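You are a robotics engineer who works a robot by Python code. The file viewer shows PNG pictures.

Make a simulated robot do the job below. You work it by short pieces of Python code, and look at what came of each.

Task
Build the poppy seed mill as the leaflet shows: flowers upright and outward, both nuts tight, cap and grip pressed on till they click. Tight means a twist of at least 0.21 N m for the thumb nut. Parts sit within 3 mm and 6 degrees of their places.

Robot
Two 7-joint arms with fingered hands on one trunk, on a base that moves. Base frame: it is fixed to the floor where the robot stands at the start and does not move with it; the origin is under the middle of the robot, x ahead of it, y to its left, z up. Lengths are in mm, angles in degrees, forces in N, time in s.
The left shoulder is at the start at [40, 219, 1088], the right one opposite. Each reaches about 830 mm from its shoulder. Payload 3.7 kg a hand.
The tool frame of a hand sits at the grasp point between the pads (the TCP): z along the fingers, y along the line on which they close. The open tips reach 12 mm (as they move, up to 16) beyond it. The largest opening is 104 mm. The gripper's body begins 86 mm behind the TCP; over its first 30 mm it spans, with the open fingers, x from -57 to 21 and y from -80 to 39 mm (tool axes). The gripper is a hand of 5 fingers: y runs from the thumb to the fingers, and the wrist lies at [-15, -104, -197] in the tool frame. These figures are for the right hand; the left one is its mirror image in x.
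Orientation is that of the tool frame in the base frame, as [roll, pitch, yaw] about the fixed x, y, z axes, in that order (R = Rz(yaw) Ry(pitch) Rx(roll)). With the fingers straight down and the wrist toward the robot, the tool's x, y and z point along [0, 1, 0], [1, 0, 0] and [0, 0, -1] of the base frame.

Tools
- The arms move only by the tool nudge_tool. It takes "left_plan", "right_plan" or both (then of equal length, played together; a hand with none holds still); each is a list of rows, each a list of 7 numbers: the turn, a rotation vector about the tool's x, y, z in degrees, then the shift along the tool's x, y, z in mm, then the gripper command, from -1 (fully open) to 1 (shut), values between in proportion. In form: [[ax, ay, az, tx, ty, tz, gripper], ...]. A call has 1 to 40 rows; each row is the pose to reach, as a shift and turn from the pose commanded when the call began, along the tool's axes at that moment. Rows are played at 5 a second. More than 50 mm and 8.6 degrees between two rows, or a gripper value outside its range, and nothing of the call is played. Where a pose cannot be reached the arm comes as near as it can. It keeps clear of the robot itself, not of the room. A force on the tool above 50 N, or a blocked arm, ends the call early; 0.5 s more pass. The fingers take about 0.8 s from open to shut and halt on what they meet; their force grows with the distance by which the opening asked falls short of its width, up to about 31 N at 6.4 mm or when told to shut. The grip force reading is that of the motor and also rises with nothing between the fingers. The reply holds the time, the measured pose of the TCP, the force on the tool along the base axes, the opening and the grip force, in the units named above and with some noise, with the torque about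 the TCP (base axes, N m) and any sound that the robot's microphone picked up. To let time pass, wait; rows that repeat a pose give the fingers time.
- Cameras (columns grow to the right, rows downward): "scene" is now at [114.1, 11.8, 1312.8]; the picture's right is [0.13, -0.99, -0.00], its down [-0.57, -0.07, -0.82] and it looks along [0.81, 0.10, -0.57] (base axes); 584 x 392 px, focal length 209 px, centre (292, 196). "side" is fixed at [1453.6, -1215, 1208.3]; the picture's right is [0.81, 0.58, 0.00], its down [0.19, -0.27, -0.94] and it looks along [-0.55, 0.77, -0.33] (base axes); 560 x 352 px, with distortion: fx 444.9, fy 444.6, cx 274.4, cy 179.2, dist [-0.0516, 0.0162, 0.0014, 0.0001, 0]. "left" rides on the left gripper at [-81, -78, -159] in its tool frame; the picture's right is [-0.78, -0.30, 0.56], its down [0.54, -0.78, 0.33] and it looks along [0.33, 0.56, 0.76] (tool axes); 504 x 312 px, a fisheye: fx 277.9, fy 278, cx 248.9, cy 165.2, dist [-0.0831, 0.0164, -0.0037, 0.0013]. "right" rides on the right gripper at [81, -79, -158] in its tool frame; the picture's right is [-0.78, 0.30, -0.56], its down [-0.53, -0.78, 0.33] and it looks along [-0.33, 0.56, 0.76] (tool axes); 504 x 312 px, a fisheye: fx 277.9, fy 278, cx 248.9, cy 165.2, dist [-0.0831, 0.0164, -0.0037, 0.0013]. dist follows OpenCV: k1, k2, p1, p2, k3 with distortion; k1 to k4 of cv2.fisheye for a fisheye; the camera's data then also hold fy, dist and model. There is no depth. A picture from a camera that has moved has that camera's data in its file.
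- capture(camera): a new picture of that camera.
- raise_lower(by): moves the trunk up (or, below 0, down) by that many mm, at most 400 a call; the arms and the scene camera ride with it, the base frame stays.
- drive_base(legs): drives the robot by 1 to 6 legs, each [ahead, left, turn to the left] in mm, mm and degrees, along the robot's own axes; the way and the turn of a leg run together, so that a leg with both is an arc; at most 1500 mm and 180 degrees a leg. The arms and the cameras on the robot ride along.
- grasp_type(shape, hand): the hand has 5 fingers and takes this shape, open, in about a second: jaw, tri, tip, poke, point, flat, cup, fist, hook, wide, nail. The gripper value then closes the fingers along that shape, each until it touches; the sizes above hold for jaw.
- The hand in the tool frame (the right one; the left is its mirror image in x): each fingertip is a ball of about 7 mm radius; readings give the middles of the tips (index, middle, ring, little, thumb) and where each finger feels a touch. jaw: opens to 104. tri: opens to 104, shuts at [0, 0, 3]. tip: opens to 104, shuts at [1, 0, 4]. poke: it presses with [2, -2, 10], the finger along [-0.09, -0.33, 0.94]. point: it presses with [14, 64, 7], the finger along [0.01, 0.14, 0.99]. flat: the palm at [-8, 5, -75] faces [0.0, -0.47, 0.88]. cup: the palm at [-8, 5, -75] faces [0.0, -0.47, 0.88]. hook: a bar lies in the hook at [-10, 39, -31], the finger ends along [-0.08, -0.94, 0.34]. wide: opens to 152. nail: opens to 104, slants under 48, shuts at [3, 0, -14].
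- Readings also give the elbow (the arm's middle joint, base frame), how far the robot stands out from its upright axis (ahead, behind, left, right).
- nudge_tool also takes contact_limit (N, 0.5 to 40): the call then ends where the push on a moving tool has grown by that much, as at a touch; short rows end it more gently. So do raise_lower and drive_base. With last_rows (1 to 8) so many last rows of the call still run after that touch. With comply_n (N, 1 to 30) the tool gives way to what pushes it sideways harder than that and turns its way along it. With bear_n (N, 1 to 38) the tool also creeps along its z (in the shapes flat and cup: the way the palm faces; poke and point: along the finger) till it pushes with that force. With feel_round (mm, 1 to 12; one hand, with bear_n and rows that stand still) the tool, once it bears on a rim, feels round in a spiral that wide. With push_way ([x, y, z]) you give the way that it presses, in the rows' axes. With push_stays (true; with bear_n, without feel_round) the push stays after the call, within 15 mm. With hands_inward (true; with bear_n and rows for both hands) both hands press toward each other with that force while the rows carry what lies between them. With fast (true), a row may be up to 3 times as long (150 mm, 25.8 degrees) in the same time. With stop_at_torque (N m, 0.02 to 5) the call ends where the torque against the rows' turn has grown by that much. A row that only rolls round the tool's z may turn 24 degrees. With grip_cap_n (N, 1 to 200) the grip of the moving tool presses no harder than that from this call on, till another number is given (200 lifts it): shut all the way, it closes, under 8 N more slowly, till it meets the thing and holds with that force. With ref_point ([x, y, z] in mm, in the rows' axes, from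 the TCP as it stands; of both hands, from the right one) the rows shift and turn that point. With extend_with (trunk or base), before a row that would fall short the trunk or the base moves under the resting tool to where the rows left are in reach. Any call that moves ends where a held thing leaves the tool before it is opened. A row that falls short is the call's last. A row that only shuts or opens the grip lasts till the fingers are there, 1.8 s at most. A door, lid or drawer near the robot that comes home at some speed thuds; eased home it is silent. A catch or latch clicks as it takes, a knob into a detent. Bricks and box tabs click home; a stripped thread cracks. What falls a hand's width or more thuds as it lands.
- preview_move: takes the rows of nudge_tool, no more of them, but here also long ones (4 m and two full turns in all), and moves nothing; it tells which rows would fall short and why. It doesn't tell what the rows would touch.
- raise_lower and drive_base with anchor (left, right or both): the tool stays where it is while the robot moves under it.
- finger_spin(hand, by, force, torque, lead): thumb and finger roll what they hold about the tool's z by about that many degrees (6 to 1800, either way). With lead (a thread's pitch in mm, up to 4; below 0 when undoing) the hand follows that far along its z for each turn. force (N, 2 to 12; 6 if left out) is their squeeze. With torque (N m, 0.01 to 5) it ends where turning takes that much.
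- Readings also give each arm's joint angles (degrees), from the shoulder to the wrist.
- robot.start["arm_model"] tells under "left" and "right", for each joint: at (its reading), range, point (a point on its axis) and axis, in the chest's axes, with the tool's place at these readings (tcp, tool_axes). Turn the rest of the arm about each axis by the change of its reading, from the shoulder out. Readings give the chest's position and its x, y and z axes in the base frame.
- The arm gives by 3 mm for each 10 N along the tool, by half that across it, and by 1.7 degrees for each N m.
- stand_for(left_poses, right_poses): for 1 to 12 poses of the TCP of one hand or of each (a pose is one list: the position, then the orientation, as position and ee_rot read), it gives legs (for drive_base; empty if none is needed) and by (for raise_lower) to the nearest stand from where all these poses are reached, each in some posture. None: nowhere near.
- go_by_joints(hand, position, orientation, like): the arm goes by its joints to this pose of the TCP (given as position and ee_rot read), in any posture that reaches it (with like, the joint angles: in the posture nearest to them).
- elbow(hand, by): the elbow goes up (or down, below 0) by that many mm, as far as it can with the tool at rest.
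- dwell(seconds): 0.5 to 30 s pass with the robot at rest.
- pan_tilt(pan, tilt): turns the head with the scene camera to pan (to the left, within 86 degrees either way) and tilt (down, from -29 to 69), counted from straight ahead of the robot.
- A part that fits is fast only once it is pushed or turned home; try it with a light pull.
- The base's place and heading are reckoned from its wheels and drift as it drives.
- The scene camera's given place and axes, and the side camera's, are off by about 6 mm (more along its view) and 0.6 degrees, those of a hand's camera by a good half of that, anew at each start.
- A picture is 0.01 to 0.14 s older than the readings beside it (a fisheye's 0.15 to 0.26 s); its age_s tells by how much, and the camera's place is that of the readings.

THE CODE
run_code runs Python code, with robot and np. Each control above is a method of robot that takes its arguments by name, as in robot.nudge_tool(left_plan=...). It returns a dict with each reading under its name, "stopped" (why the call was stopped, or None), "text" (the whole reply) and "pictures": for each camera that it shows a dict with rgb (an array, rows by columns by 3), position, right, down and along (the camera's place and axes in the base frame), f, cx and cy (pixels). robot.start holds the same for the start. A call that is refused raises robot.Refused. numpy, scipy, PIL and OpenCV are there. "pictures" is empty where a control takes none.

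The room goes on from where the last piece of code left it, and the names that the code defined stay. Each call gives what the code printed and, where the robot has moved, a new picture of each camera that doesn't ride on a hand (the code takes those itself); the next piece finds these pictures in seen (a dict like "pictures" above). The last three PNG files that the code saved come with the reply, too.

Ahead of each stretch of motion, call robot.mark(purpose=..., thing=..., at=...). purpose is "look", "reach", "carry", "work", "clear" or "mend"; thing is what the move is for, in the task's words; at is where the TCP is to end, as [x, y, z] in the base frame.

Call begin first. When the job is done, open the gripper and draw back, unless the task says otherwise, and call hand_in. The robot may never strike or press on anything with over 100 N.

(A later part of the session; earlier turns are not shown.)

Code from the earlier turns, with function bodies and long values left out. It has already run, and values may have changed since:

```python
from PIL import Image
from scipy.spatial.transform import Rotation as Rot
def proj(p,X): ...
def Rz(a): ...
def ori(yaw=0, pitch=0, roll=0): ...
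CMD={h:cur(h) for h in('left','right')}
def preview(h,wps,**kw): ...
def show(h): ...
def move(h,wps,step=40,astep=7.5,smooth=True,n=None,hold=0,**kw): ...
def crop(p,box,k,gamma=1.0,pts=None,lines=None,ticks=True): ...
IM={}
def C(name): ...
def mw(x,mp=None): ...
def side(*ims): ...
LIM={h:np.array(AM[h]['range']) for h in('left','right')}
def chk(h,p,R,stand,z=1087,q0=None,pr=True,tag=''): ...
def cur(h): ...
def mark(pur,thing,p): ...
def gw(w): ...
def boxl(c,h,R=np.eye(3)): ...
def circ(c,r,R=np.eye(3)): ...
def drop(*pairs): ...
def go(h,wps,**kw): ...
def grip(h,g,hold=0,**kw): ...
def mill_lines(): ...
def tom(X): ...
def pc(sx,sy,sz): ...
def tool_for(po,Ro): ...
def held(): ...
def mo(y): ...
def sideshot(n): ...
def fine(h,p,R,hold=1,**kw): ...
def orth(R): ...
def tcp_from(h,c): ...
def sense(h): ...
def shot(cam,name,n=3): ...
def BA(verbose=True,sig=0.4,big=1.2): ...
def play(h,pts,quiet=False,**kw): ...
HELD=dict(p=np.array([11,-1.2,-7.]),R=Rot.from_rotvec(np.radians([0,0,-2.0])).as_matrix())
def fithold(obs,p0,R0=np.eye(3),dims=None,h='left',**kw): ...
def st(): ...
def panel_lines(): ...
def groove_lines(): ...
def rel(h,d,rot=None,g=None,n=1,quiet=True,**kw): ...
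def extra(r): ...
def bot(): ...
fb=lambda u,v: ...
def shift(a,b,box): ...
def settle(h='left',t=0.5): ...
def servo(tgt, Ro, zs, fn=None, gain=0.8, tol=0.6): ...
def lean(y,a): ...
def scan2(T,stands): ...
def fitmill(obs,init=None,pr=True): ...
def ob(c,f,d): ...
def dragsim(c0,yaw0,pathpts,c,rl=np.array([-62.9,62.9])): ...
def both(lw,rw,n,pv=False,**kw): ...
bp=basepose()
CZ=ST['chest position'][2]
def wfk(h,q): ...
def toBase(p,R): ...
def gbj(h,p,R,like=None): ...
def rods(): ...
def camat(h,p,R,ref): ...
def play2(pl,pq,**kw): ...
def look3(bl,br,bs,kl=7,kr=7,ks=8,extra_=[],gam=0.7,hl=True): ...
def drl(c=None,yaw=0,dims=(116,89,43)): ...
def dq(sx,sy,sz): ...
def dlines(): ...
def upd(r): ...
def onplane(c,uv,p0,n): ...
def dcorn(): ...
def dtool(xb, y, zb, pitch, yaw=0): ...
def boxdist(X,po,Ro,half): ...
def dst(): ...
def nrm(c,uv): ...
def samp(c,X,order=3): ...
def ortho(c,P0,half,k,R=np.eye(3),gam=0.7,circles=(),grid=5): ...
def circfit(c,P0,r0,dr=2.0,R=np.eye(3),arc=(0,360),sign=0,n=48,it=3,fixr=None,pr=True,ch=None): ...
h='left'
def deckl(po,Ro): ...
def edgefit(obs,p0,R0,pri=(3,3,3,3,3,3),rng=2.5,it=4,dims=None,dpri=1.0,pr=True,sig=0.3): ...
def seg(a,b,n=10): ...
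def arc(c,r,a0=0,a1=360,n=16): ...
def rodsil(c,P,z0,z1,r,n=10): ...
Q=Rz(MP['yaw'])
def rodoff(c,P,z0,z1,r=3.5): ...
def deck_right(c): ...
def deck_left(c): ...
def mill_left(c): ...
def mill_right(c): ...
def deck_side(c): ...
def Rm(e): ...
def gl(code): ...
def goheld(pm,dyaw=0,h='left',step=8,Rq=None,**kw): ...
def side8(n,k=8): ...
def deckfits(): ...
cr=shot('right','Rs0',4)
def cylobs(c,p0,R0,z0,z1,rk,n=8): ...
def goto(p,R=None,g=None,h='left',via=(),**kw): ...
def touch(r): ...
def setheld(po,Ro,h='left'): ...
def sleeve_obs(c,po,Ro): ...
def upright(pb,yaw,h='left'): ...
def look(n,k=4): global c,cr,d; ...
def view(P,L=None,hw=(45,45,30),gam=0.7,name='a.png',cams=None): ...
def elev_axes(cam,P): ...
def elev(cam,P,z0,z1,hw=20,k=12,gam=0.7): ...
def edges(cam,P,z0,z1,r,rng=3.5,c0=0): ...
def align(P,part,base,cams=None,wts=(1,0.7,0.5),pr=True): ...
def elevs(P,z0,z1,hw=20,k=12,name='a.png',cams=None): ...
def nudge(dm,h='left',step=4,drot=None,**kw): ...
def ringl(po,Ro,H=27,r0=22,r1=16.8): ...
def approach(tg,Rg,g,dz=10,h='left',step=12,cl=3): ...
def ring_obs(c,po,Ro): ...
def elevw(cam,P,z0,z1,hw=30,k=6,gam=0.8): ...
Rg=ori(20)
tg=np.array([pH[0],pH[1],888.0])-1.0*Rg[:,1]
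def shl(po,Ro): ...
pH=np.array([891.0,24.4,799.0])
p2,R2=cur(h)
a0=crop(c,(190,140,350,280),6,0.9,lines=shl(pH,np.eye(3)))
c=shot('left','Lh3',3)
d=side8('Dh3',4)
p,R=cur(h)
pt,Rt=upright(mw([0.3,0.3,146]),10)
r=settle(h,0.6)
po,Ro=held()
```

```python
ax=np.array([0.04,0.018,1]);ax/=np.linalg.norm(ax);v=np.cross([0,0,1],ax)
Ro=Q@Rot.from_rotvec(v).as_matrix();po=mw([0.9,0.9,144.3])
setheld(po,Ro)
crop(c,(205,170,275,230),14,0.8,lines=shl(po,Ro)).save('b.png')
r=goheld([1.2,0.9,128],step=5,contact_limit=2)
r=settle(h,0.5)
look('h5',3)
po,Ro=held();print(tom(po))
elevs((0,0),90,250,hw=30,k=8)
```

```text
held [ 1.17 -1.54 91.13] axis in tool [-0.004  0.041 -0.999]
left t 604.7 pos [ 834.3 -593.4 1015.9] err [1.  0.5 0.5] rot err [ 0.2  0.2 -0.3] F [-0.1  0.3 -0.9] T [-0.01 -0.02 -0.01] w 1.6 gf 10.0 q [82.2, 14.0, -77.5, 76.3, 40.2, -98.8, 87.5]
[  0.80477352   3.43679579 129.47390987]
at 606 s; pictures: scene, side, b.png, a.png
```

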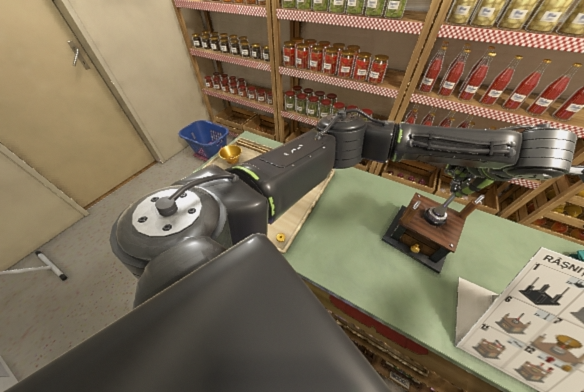

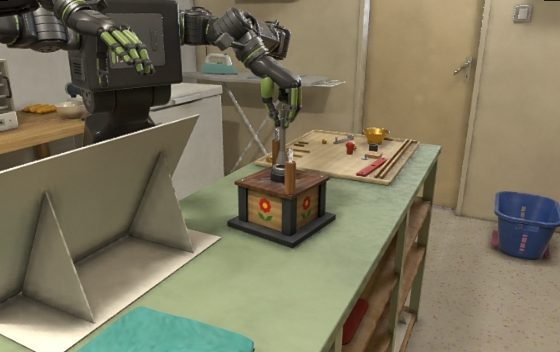

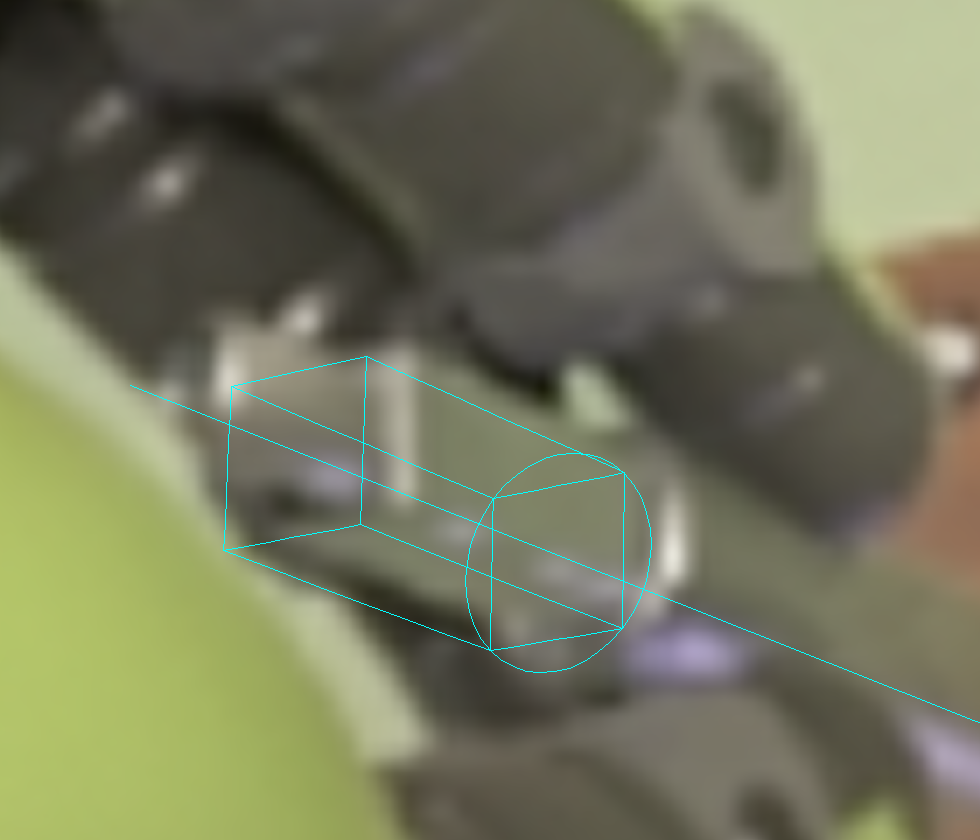

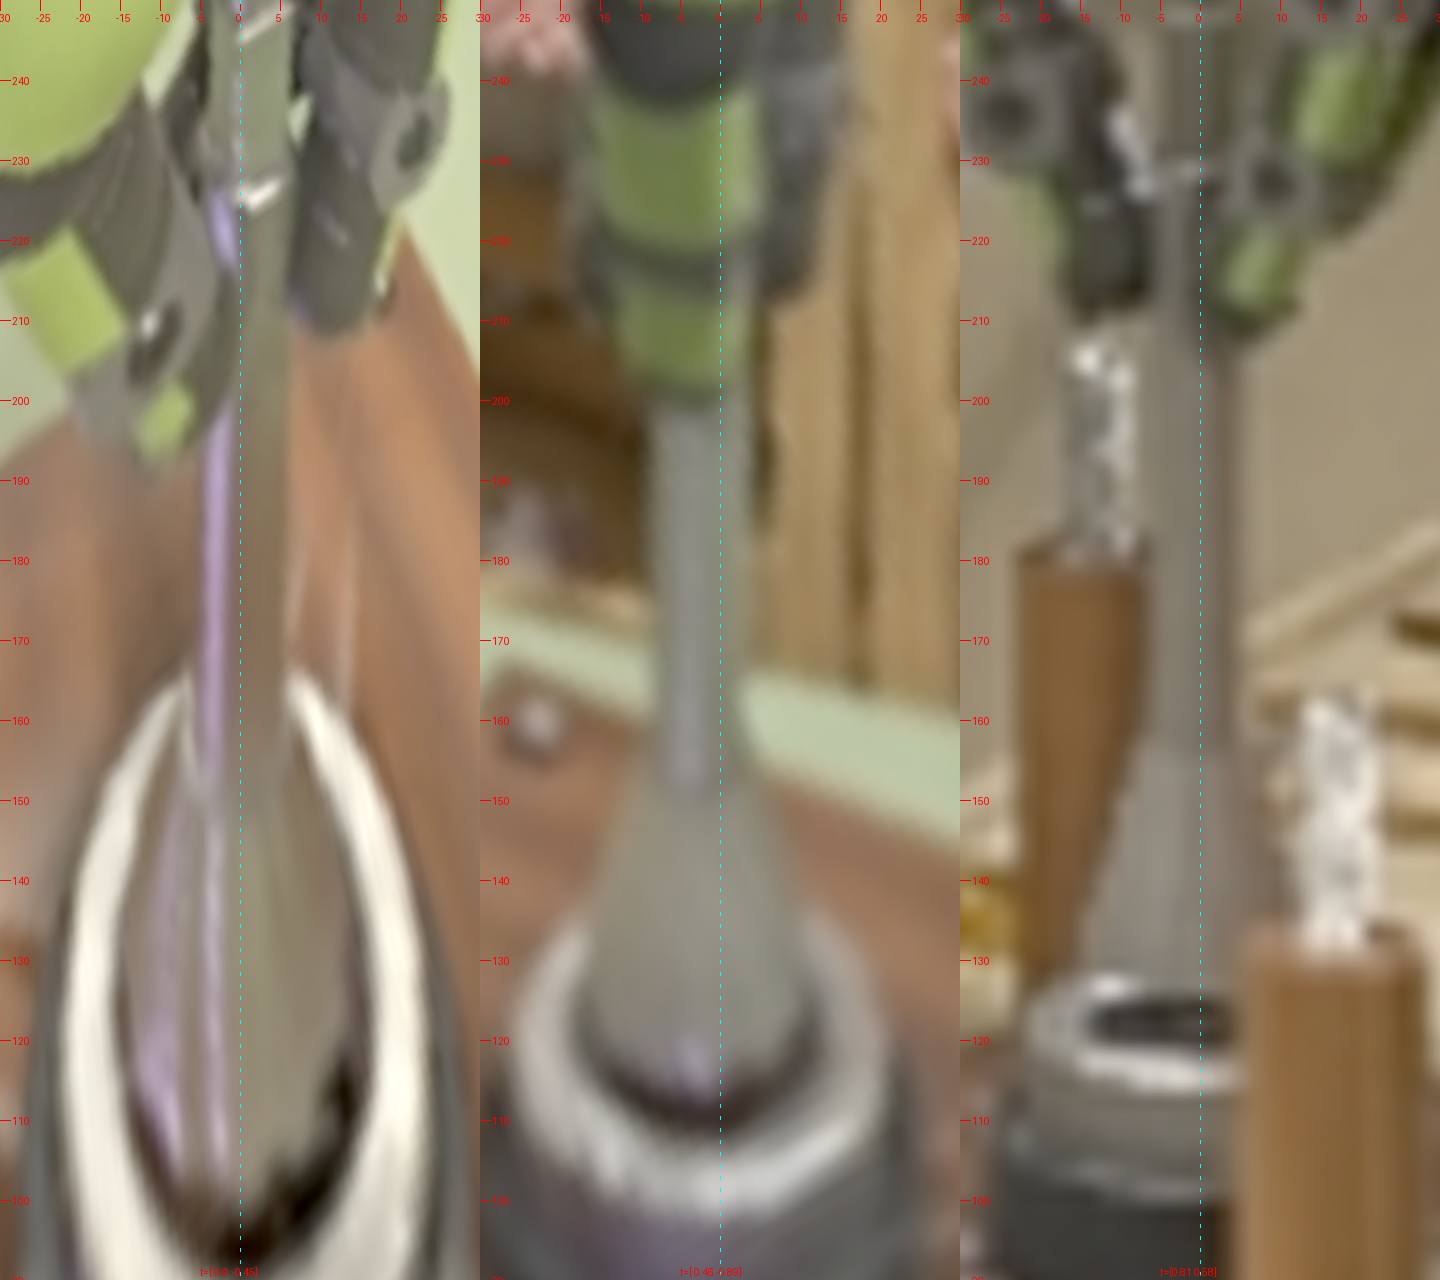

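```python
r=nudge([1.2,-0.5,-5],step=3,contact_limit=2.5,quiet=True)
if not r['stopped']: r=nudge([0,0,-36],step=3,contact_limit=2.5)
print(tom(held()[0]))
look('h6',3)
elevs((0,0),80,230,hw=30,k=8)
```

```text
left t 612.1 pos [ 833.9 -596.4  979. ] err [0. 0. 0.] rot err [0. 0. 0.] F [-0.2  0.2 -1.4] T [ 0.02 -0.    0.03] w 1.6 gf 10.3 q [78.6, 13.8, -78.6, 75.6, 37.5, -96.1, 88.8]
  | stopped in row 12 (left hand): the force on the tool changed by as much as was asked; the commanded pose now lies on the row's line, as far along as the tool got
[ 0.76517123  0.41317516 92.11781362]
at 613 s; pictures: scene, side, a.png
```

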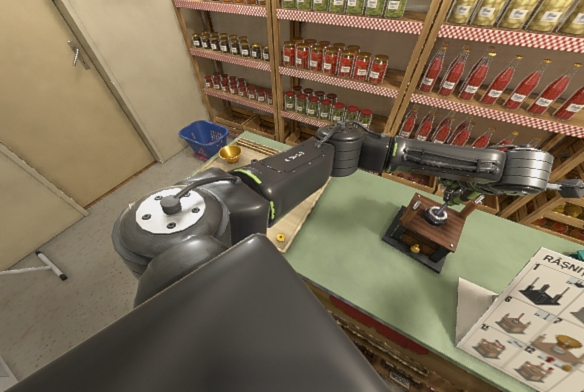

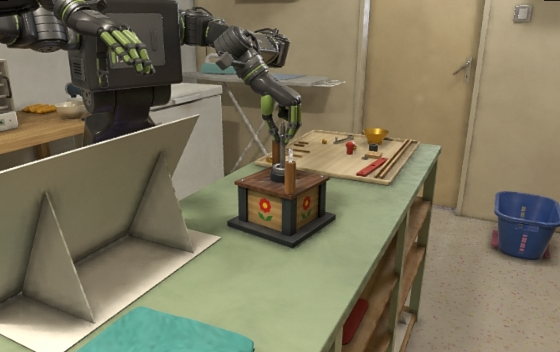

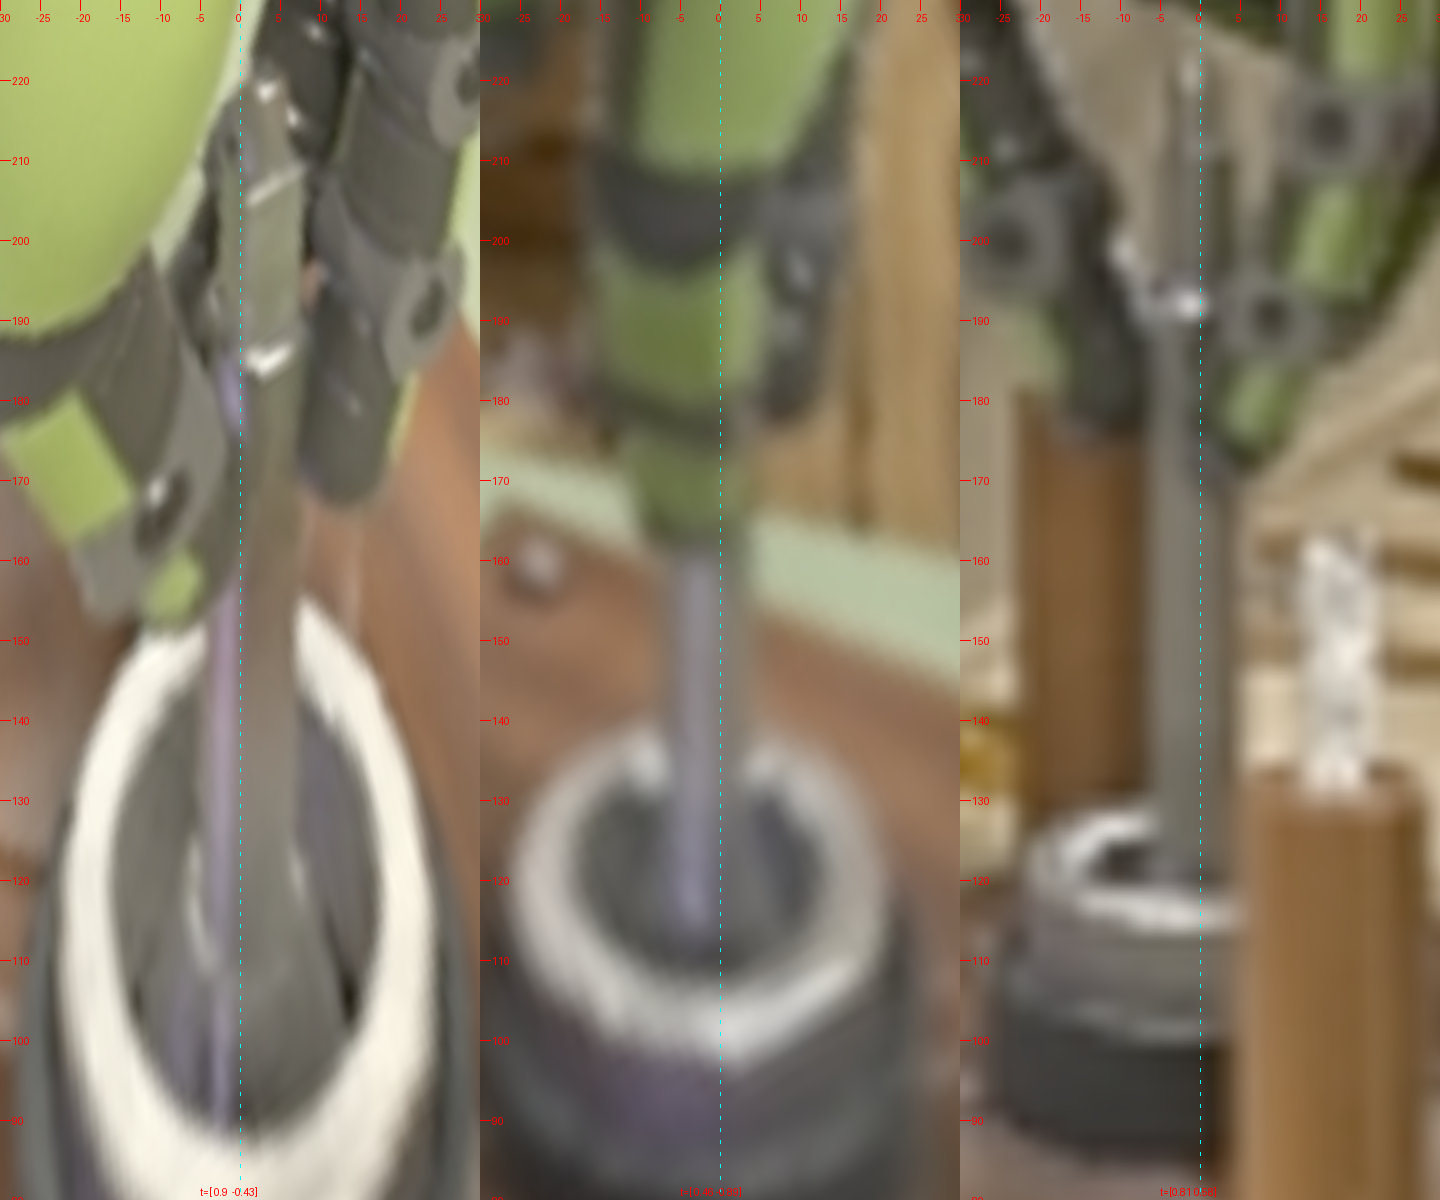

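```python
Ps=np.array([870,210,815.])
cands=[]
for n in IM:
    try: cam=C(n)
    except Exception: continue
    if n[0] not in 'LR': continue
    uv=proj(cam,np.array([[870,210,835.],[870,210,790.]]));dist=np.linalg.norm(cam['position']-Ps)
    if (uv[:,0]>0).all() and (uv[:,0]<504).all() and (uv[:,1]>0).all() and (uv[:,1]<312).all() and (Ps-cam['position'])@cam['along']>0: cands.append((round(dist),n,uv.round().tolist()))
cands.sort();print(cands[:14])
ims=[]
for _,n,uv in cands[:8]:
    u,v=np.mean(uv,0);ims.append(crop(C(n),(u-60,v-60,u+60,v+60),4,0.9,lines=[circ([870,210,835],45),circ([870,210,788],27)]))
top=side(*ims[:4]);bot_=side(*ims[4:]);o_=Image.new('RGB',(top.width,top.height*2));o_.paste(top,(0,0));o_.paste(bot_,(0,top.height));o_.save('a.png')
elevw(d,(870,210),770,860,hw=60,k=9).save('b.png')
for y in(0,20,40,60): chk('left',[870,210,830],ori(y),bp,z=CZ,tag='hop %d'%y)
```

```text
[(339, 'L3', [[285.0, 307.0], [301.0, 303.0]]), (356, 'Lr0', [[290.0, 11.0], [306.0, 34.0]]), (363, 'Lr1', [[289.0, 23.0], [305.0, 45.0]]), (366, 'Ls7', [[358.0, 7.0], [368.0, 31.0]]), (366, 'Ls8', [[358.0, 18.0], [368.0, 42.0]]), (366, 'Ls9', [[358.0, 18.0], [368.0, 42.0]]), (371, 'Lh2', [[152.0, 255.0], [178.0, 259.0]]), (372, 'Lh1', [[153.0, 256.0], [178.0, 259.0]]), (383, 'Lh3', [[164.0, 256.0], [188.0, 260.0]]), (413, 'Lh0', [[189.0, 262.0], [210.0, 264.0]]), (421, 'Ld5', [[115.0, 134.0], [139.0, 145.0]]), (428, 'Ld6', [[121.0, 139.0], [144.0, 150.0]]), (436, 'Ld4', [[134.0, 143.0], [156.0, 154.0]]), (437, 'Ld13', [[134.0, 149.0], [156.0, 163.0]])]
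hop 0      left err 34 margin 0 [ 47  65 -22   2  97 -51 -65] elbow [ 578.  -24. 1120.]
hop 20     left err 4 margin 6 [ 42  66 -23   8  87 -41 -34] elbow [ 570.  -20. 1111.]
hop 40     left err 0 margin 25 [ 37  73 -53  27  85 -35  19] elbow [ 547.    3. 1121.]
hop 60     left err 0 margin 24 [ 43  70 -56  26  64 -44  51] elbow [ 561.  -10. 1117.]
at 613 s; pictures: a.png, b.png
```

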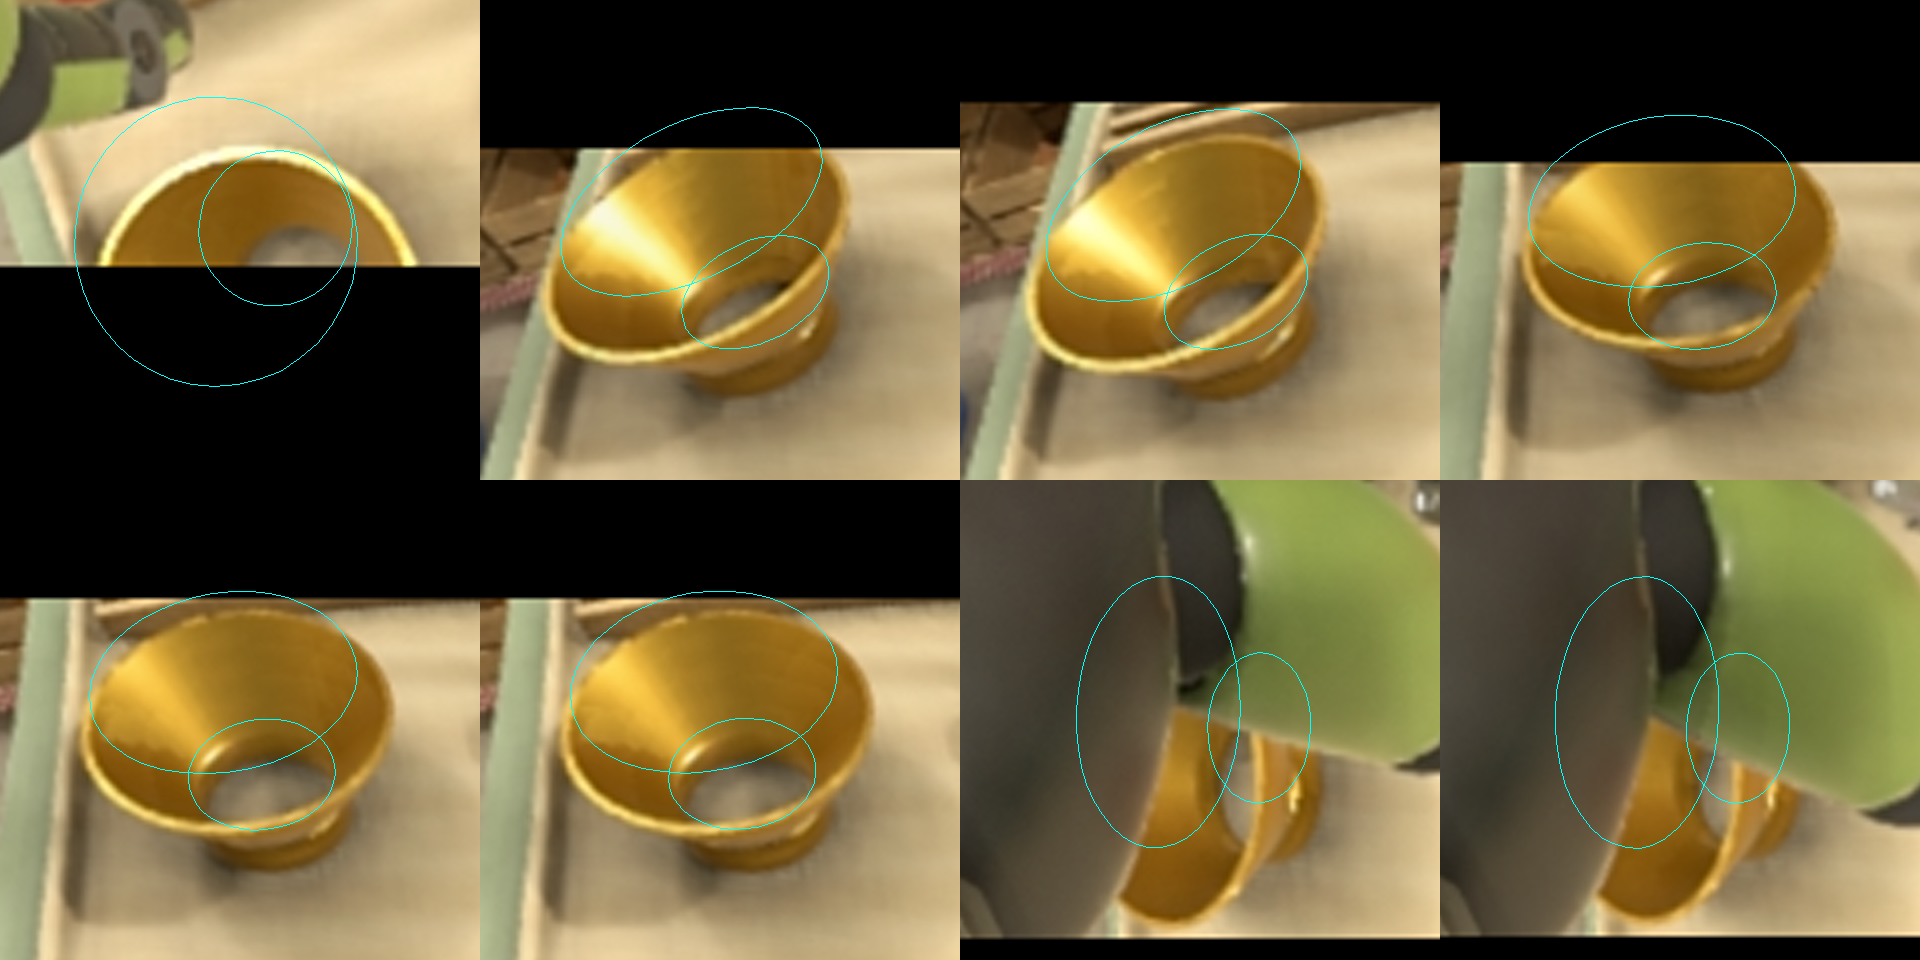

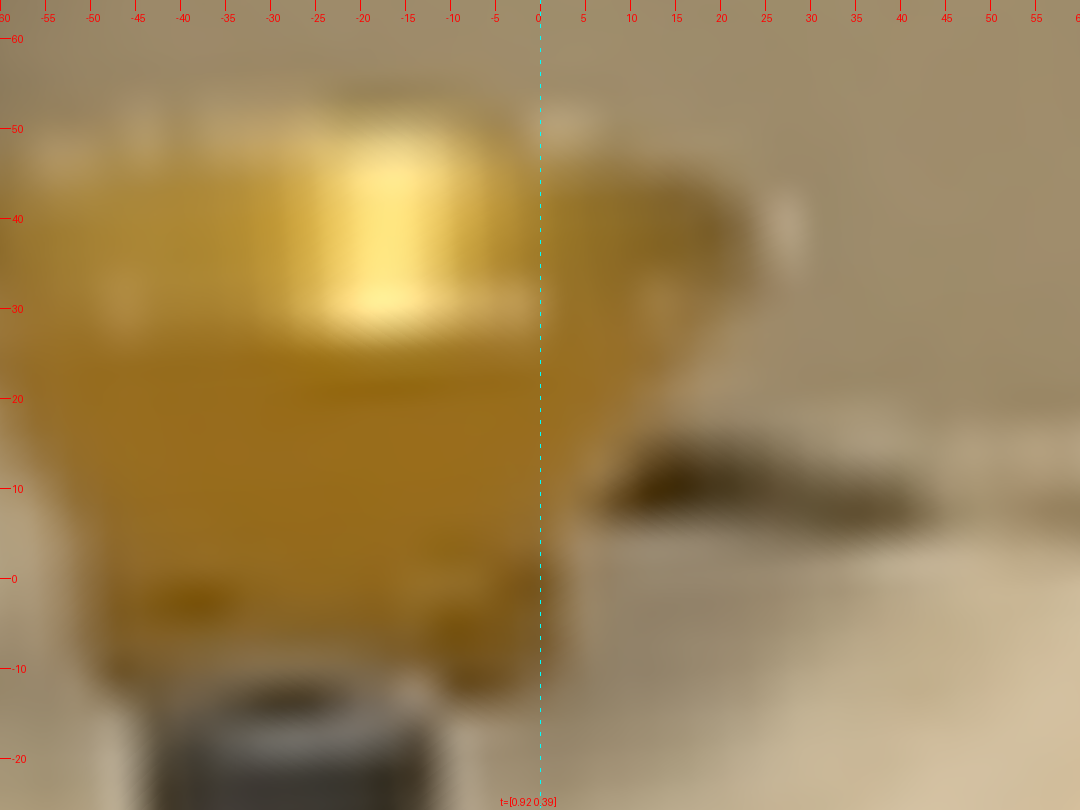

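```python
p0=np.array([846,204,788.])
def azof(cam,p): v=cam['position']-p;return np.degrees(np.arctan2(v[1],v[0]))
obs=[]
for n in('Lr1','Ls8'):
    cam=C(n);az=azof(cam,p0)
    obs+=[(cam,lambda d,az=az:arc([0,0,d[2]],d[0],az+70,az+290,24)),(cam,lambda d,az=az:arc([0,0,0],d[1],az-60,az+60,10)),(cam,lambda d,az=az:arc([0,0,d[2]],d[0]-d[3],az-40,az+40,10))]
cam=C('L3');az=azof(cam,p0);print(az)
pP,_,dP=edgefit(obs,p0,np.eye(3),pri=(.01,.01,.01,8,8,.01),dims=[49,26.5,46,2.5],dpri=3,rng=3.5,it=6);print(pP)
def hopl(po,Ro): return [circ(po+Ro@[0,0,dP[2]],dP[0],Ro),circ(po,dP[1],Ro),circ(po+Ro@[0,0,13],dP[1],Ro)]
ims=[]
for n in('Lr1','Ls8','Lh0','L3'):
    u,v=proj(C(n),pP+[0,0,25]);ims.append(crop(C(n),(u-48,v-48,u+48,v+48),5,0.9,lines=hopl(pP,np.eye(3))))
side(*ims).save('a.png')
```

```text
-88.52411520290701
edgefit [-0.   -0.    0.    2.46  0.96 -0.  ] dims [48.59 25.38 49.01  0.23] sd [0.01 0.01 0.01 0.58 0.25 0.01 0.2  0.45 0.52 0.38] mean res [-0.31, 0.46, -0.12, 0.37, -0.55, 0.07]
[848.46433022 204.96099912 787.99988581]
at 613 s; pictures: a.png
```

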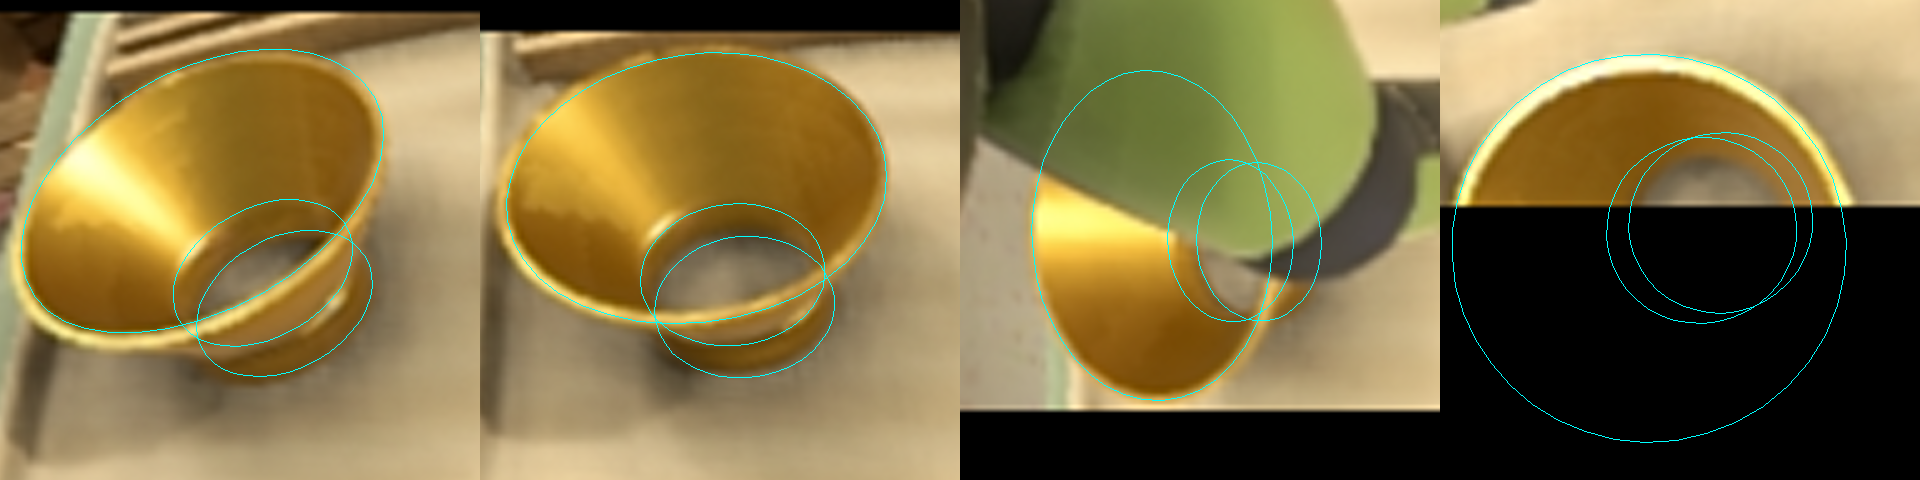

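```python
pP=np.array([847.5,205,788.])
def hopgrasp(pP,yaw,lean_=38,dn=16):
    f=Rz(yaw)@[1,0,0];R=ori(yaw,lean_)
    rc=48.5-dn*np.sin(np.radians(34));zc=47-dn*np.cos(np.radians(34))
    return pP-rc*f+[0,0,zc]-3.5*R[:,2],R
for y in(20,30,40,50):
    tg,Rg=hopgrasp(pP,y);chk('left',tg,Rg,bp,z=CZ,tag='hop %d'%y)
for y in(-10,0,10):
    for z in(109,240):
        tg,Rg=hopgrasp(mw([0,0,z]),y);chk('left',tg,Rg,bp,z=CZ,tag='mill %d %d'%(y,z))
    tg,Rg=hopgrasp(mw([0,0,109]),y);print('   cam',(tg+Rg@[-81,-78,-159]).round(),'wrist',(tg+Rg@[15,-104,-197]).round())
tg,Rg=hopgrasp(pP,40);print(tg,Rg[:,2])
p,R=CMD[h]
wps=[(p+[0,0,68],R),([860,-400,1055],ori(12,5)),([870,-120,1010],ori(22,15)),([830,80,930],ori(36,32)),(tg-50*Rg[:,2],Rg)]
preview(h,wps)
```

```text
hop 20     left err 0 margin 43 [-23  39  47  65 -81  11 122] elbow [368. -16. 977.]
hop 30     left err 0 margin 34 [-32  47  32  72 -39 -16 102] elbow [ 363.   16. 1015.]
hop 40     left err 0 margin 30 [-36  58  16  76 -32 -39 116] elbow [ 394.   41. 1058.]
hop 50     left err 0 margin 40 [-23  76 -18  76 -14 -59 132] elbow [ 466.   47. 1117.]
mill -10 109 left err 0 margin 32 [ 38  16 -59 102 -30 -83  70] elbow [ 569. -254.  963.]
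mill -10 240 left err 0 margin 21 [ 102   21 -111  111   23  -94  111] elbow [ 671. -271. 1259.]
   cam [ 623. -640. 1019.] wrist [ 596. -538. 1032.]
mill 0 109 left err 0 margin 24 [ 29   1 -46  95 -47 -83  63] elbow [ 510. -316.  931.]
mill 0 240 left err 0 margin 18 [ 110    9 -120  103   38  -97  123] elbow [ 649. -328. 1301.]
   cam [ 634. -676. 1019.] wrist [ 590. -580. 1032.]
mill 10 109 left err 0 margin 12 [  91   -1 -125   85   33 -103  131] elbow [ 643. -385. 1196.]
mill 10 240 left err 0 margin 16 [ 113    0 -124   93   50  -99  128] elbow [ 625. -374. 1315.]
   cam [ 651. -710. 1019.] wrist [ 591. -623. 1032.]
[815.55002619 178.19078876 824.49343648] [ 0.47162405  0.39573957 -0.78801075]
24 rows: every row is in reach
left fingertips at the last pose, as now bent (base frame): [[764.0, 292.0, 865.0], [746.0, 298.0, 861.0], [704.0, 272.0, 911.0], [692.0, 277.0, 914.0], [747.0, 286.0, 855.0]]
at 615 s; pictures: scene, side
```

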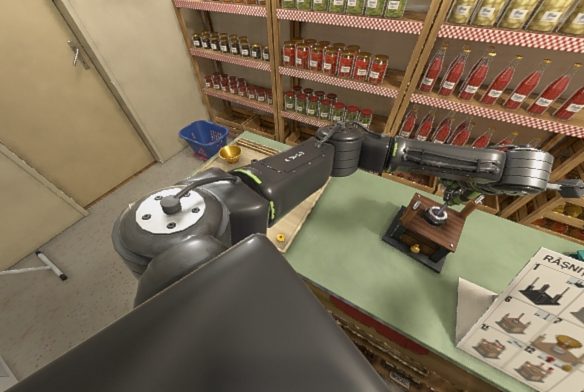

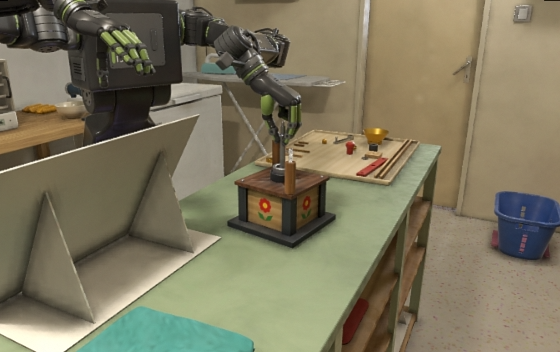

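```python
p,R=CMD[h]
mark('clear','shaft',p+[0,0,68])
r=move(h,[(p,R,gw(42))],n=3,quiet=True)
r=move(h,[(p+[0,0,66],R)],step=20,quiet=True)
mark('reach','hopper',tg)
r=move(h,[([860,-400,1055],ori(12,5)),([870,-120,1010],ori(22,15)),([825,80,935],ori(36,32)),(tg-52*Rg[:,2],Rg,gw(34))],step=40)
settle(h,0.6);show(h)
look('p0',4)
crop(c,(180,100,400,300),6,0.9,lines=hopl(pP,np.eye(3))).save('a.png')
elevs((0,0),90,235,hw=30,k=7,cams=(cr,d),name='b.png')
```

```text
left t 624.2 pos [790.8 158.7 862.1] err [-0.3  1.  -3.4] rot err [-0.3 -0.4  0.2] F [ 0.1 -0.1 -0.9] T [ 0.02 -0.   -0.05] w 35.5 gf 0.0 q [46.8, 94.9, -106.8, 90.3, -18.3, -59.7, 152.1]
left t 624.9 pos [790.9 159.  862.5] err [-0.1  1.4 -3. ] rot err [-0.3 -0.4  0.2] F [ 0.9 -0.   0.5] T [0.02 0.02 0.  ] w 35.5 gf 0.1 q [46.8, 94.9, -106.8, 90.2, -18.3, -59.6, 152.1]
at 626 s; pictures: scene, side, a.png, b.png
```

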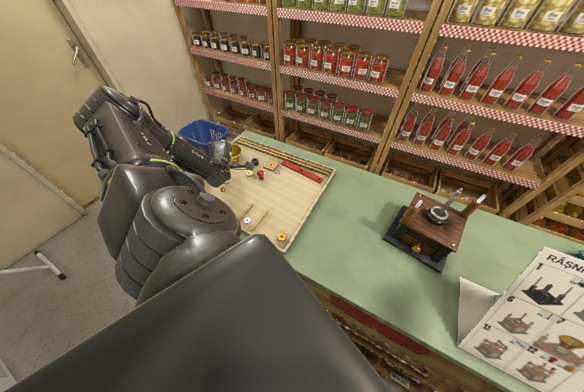

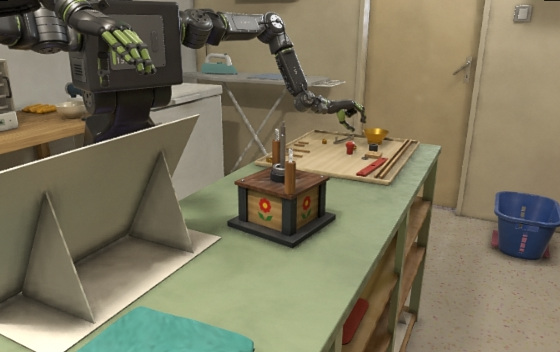

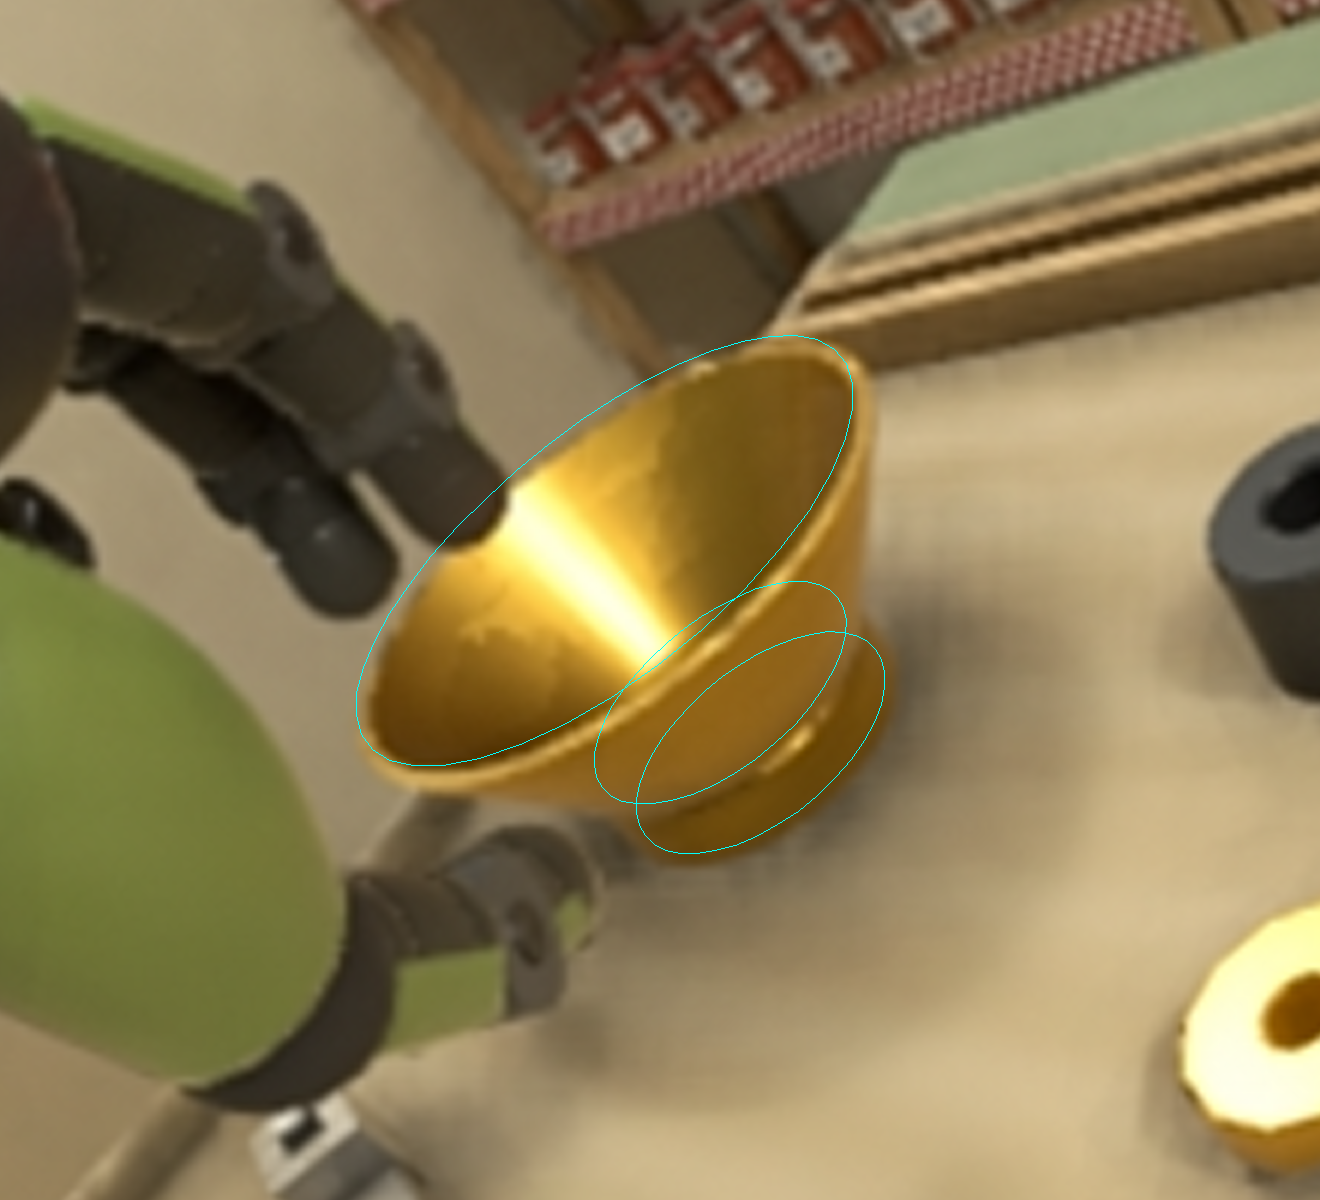

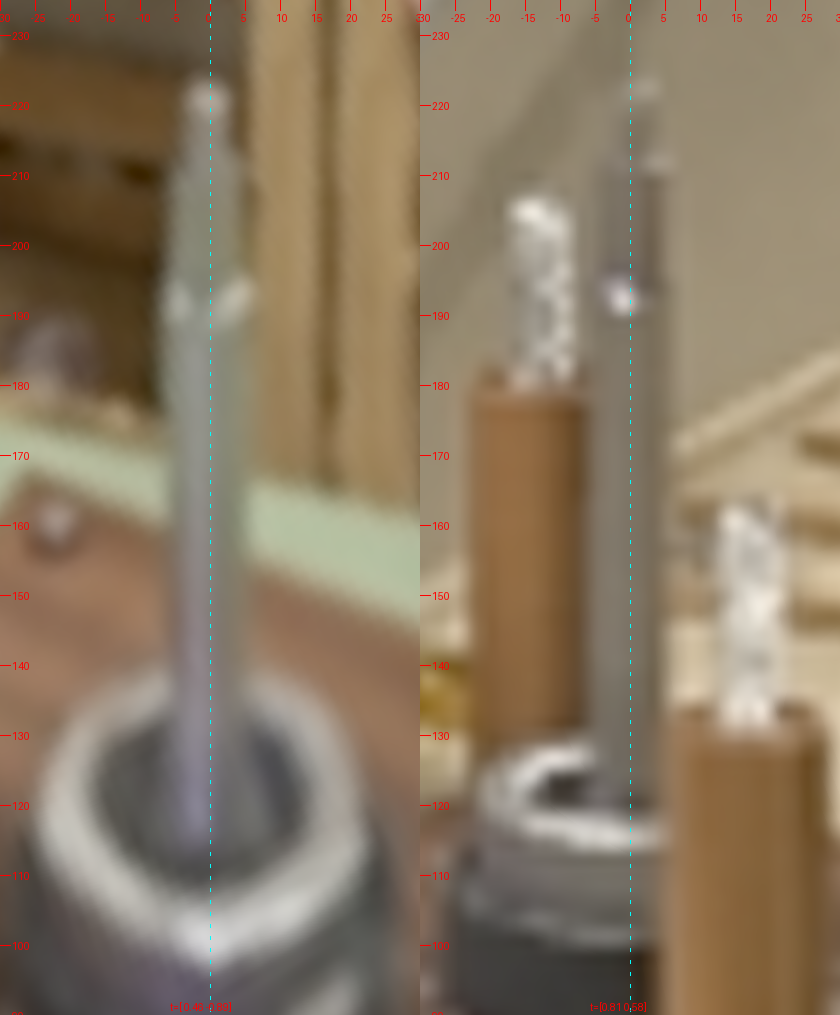

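```python
print(LIM['left'] if isinstance(LIM,dict) else LIM)
def hop_obs(c,po,Ro,far=(95,215),near=(-85,60),foot=(-50,70)):
    v=Ro.T@(c['position']-po);az=np.degrees(np.arctan2(v[1],v[0]))
    return az
az=hop_obs(c,pP,np.eye(3));print(az)
for a_ in range(0,360,30): print(a_,((proj(c,pP+[50*np.cos(np.radians(az+a_)),50*np.sin(np.radians(az+a_)),46])-[180,100])*6).round(),end=' ')
obs=[(c,lambda d:arc([0,0,d[2]],d[0],az+80,az+165,12)),(c,lambda d:arc([0,0,d[2]],d[0],az+240,az+300,8)),(c,lambda d:arc([0,0,d[2]],d[3],az-60,az+60,16)),(c,lambda d:arc([0,0,0],d[1],az-50,az+75,12))]
pP,_,dP=edgefit(obs,pP+[-1,0,0],np.eye(3),pri=(.01,.01,.01,3,3,1),dims=[50,26.5,46.5,47],dpri=(1,1,1,1),rng=2,it=5);print(pP)
crop(c,(220,140,350,260),10,0.9,lines=hopl(pP,np.eye(3))+[circ(pP+[0,0,dP[2]],dP[3])]).save('a.png')
```

```text
[[ -66.  170.]
 [ -23.  147.]
 [-147.  147.]
 [   2.  144.]
 [-164.  164.]
 [-115.  115.]
 [-172.  172.]]
-121.06386324508574
0 [698. 665.] 30 [824. 530.] 60 [872. 414.] 90 [842. 352.] 120 [759. 348.] 150 [651. 392.] 180 [539. 469.] 210 [441. 564.] 240 [376. 662.] 270 [363. 744.] 300 [417. 786.] 330 [540. 762.] edgefit [-0.   -0.    0.    0.47 -2.39 -0.14] dims [48.2  26.12 48.15 47.67] sd [0.01 0.01 0.01 0.78 1.29 0.9  0.34 0.52 0.44 0.42] mean res [0.09, -0.23, -0.07, 0.04]
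[846.96633201 202.60889248 787.86386713]
at 626 s; pictures: a.png
```

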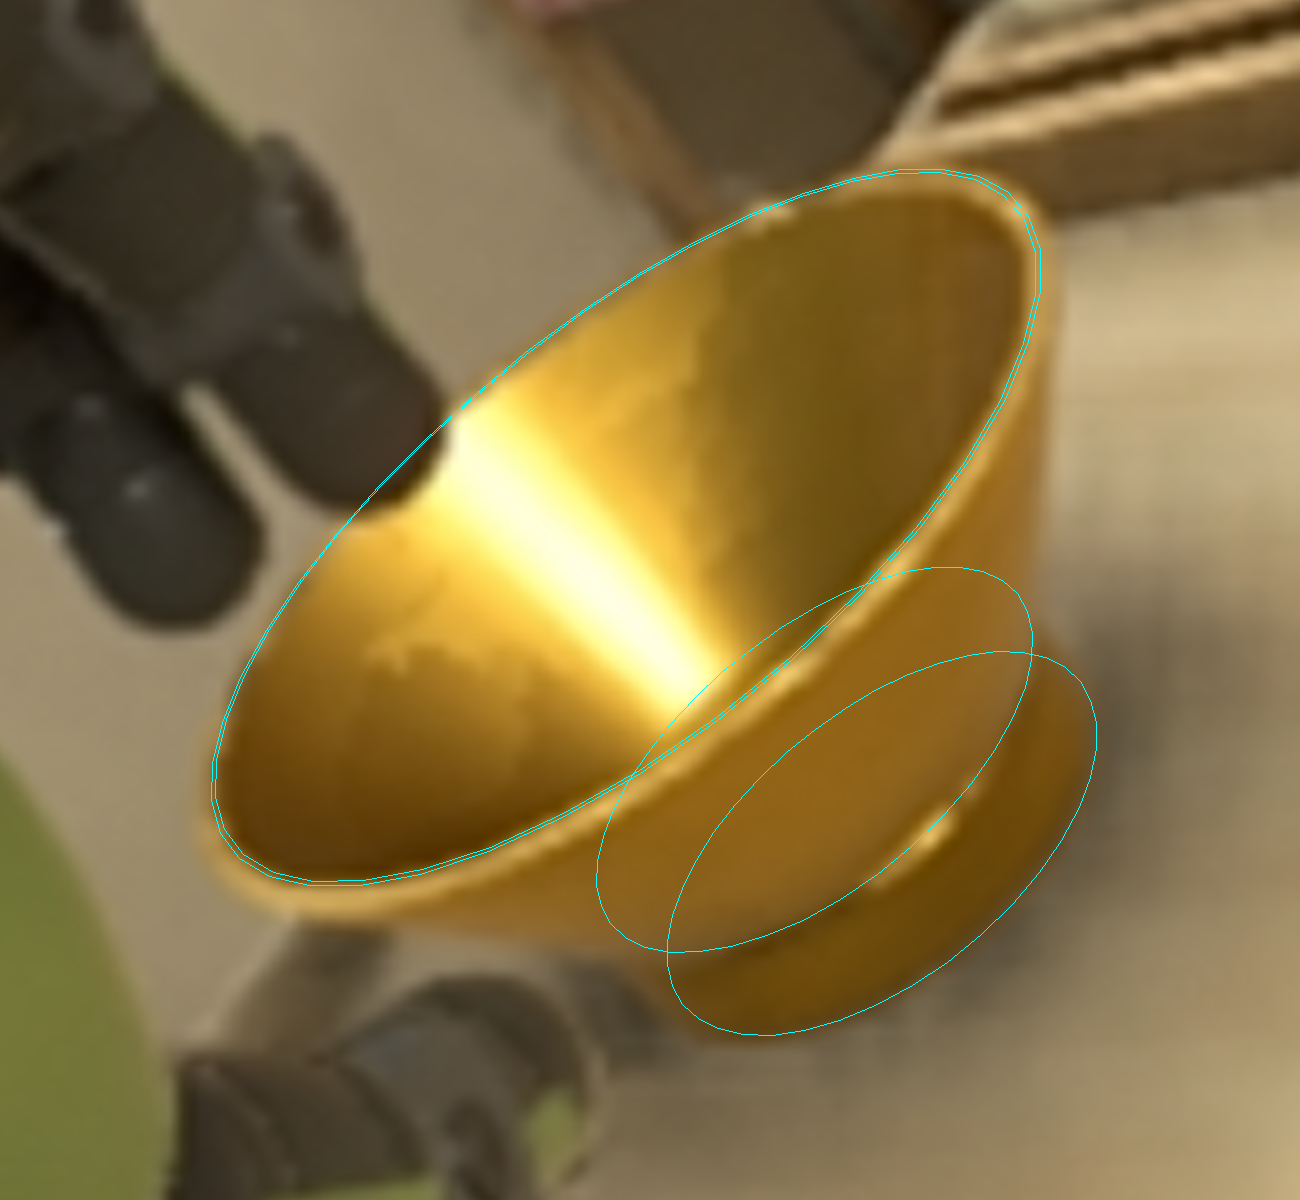

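```python
pP=np.array([847.3,203.3,788.5]);dP=np.array([50.3,26.8,47.8,47.5])
tg,Rg=hopgrasp(pP,40,38,17)
r=goto(tg-12*Rg[:,2],Rg,gw(30),step=10,contact_limit=2,quiet=True)
print('miss',(Rg.T@(cur(h)[0]-(tg-12*Rg[:,2]))).round(1),r['stopped'])
if not r['stopped']: r=goto(tg,Rg,gw(24),step=4,contact_limit=2)
print('off',(Rg.T@(cur(h)[0]-tg)).round(1))
c=shot('left','Lp1',3);a0=crop(c,(190,110,350,270),6,0.9,lines=hopl(pP,np.eye(3)))
if not r['stopped']:
    r=grip(h,1,hold=1,grip_cap_n=14);touch(r)
    p2,R2=cur(h);HELD.update(p=R2.T@(pP-p2),R=R2.T);print(HELD['p'])
    c=shot('left','Lp2',3)
    side(a0,crop(c,(190,110,350,270),6,0.9,lines=hopl(pP,np.eye(3)))).save('a.png')
    mark('carry','hopper',hopgrasp(mw([0,0,109]),0)[0])
    p,R=CMD[h]
    r=move(h,[(p+[0,0,30],R)],step=6)
    r=settle(h,0.8);touch(r);show(h)
    c=shot('left','Lp3',3)
    crop(c,(190,110,350,270),7,0.9,lines=hopl(*held())).save('b.png')
else: a0.save('a.png')
```

```text
miss [-1.4  0.6 -0.5] None
left t 631.5 pos [814.9 177.7 824. ] err [ 0.1  1.4 -2.5] rot err [-0.4 -0.  -0.1] F [-0.1  0.1  0.6] T [-0.02 -0.01  0.  ] w 23.8 gf 0.1 q [44.2, 86.6, -108.2, 76.3, -18.8, -54.5, 157.8]
off [ 1.2 -0.2  0. ]
left t 634.1 pos [815.  177.4 824. ] err [ 0.2  1.2 -2.5] rot err [-0.5 -0.1 -0.1] F [ 0.4 -0.2 -0.2] T [-0.   -0.02 -0.04] w 3.1 gf 13.4 q [44.2, 86.6, -108.2, 76.4, -18.8, -54.5, 157.8]
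['left_touch: [[-9.9, 2.0, 2.9], [9.4, 1.6, 2.6], -, -, [-0.3, -2.8, 2.5]]'] [[-8.8, 6.7, 2.3], [10.0, 4.6, 3.0], [0.3, -8.2, 1.6]]
[-0.63098041 11.17484428 53.34871876]
left t 635.8 pos [815.2 177.8 853.9] err [ 0.3  1.5 -2.6] rot err [-0.3 -0.3 -0. ] F [ 0.   0.8 -1.7] T [-0.    0.05  0.01] w 1.0 gf 14.0 q [46.0, 91.5, -105.6, 81.4, -18.3, -53.9, 153.0]
['left_touch: [[-10.3, 2.7, 2.1], [9.8, 1.1, 3.4], -, -, [-0.1, -3.4, 3.9]]'] [[-8.8, 7.7, 3.0], [10.0, 6.3, 3.8], [0.5, -6.6, 1.8]]
left t 636.7 pos [815.3 177.6 853.7] err [ 0.5  1.4 -2.8] rot err [-0.3 -0.3 -0.1] F [ 0.   0.1 -1.3] T [-0.02  0.02  0.01] w 1.8 gf 13.7 q [46.0, 91.4, -105.6, 81.4, -18.3, -53.9, 153.1]
at 637 s; pictures: scene, side, a.png, b.png
```

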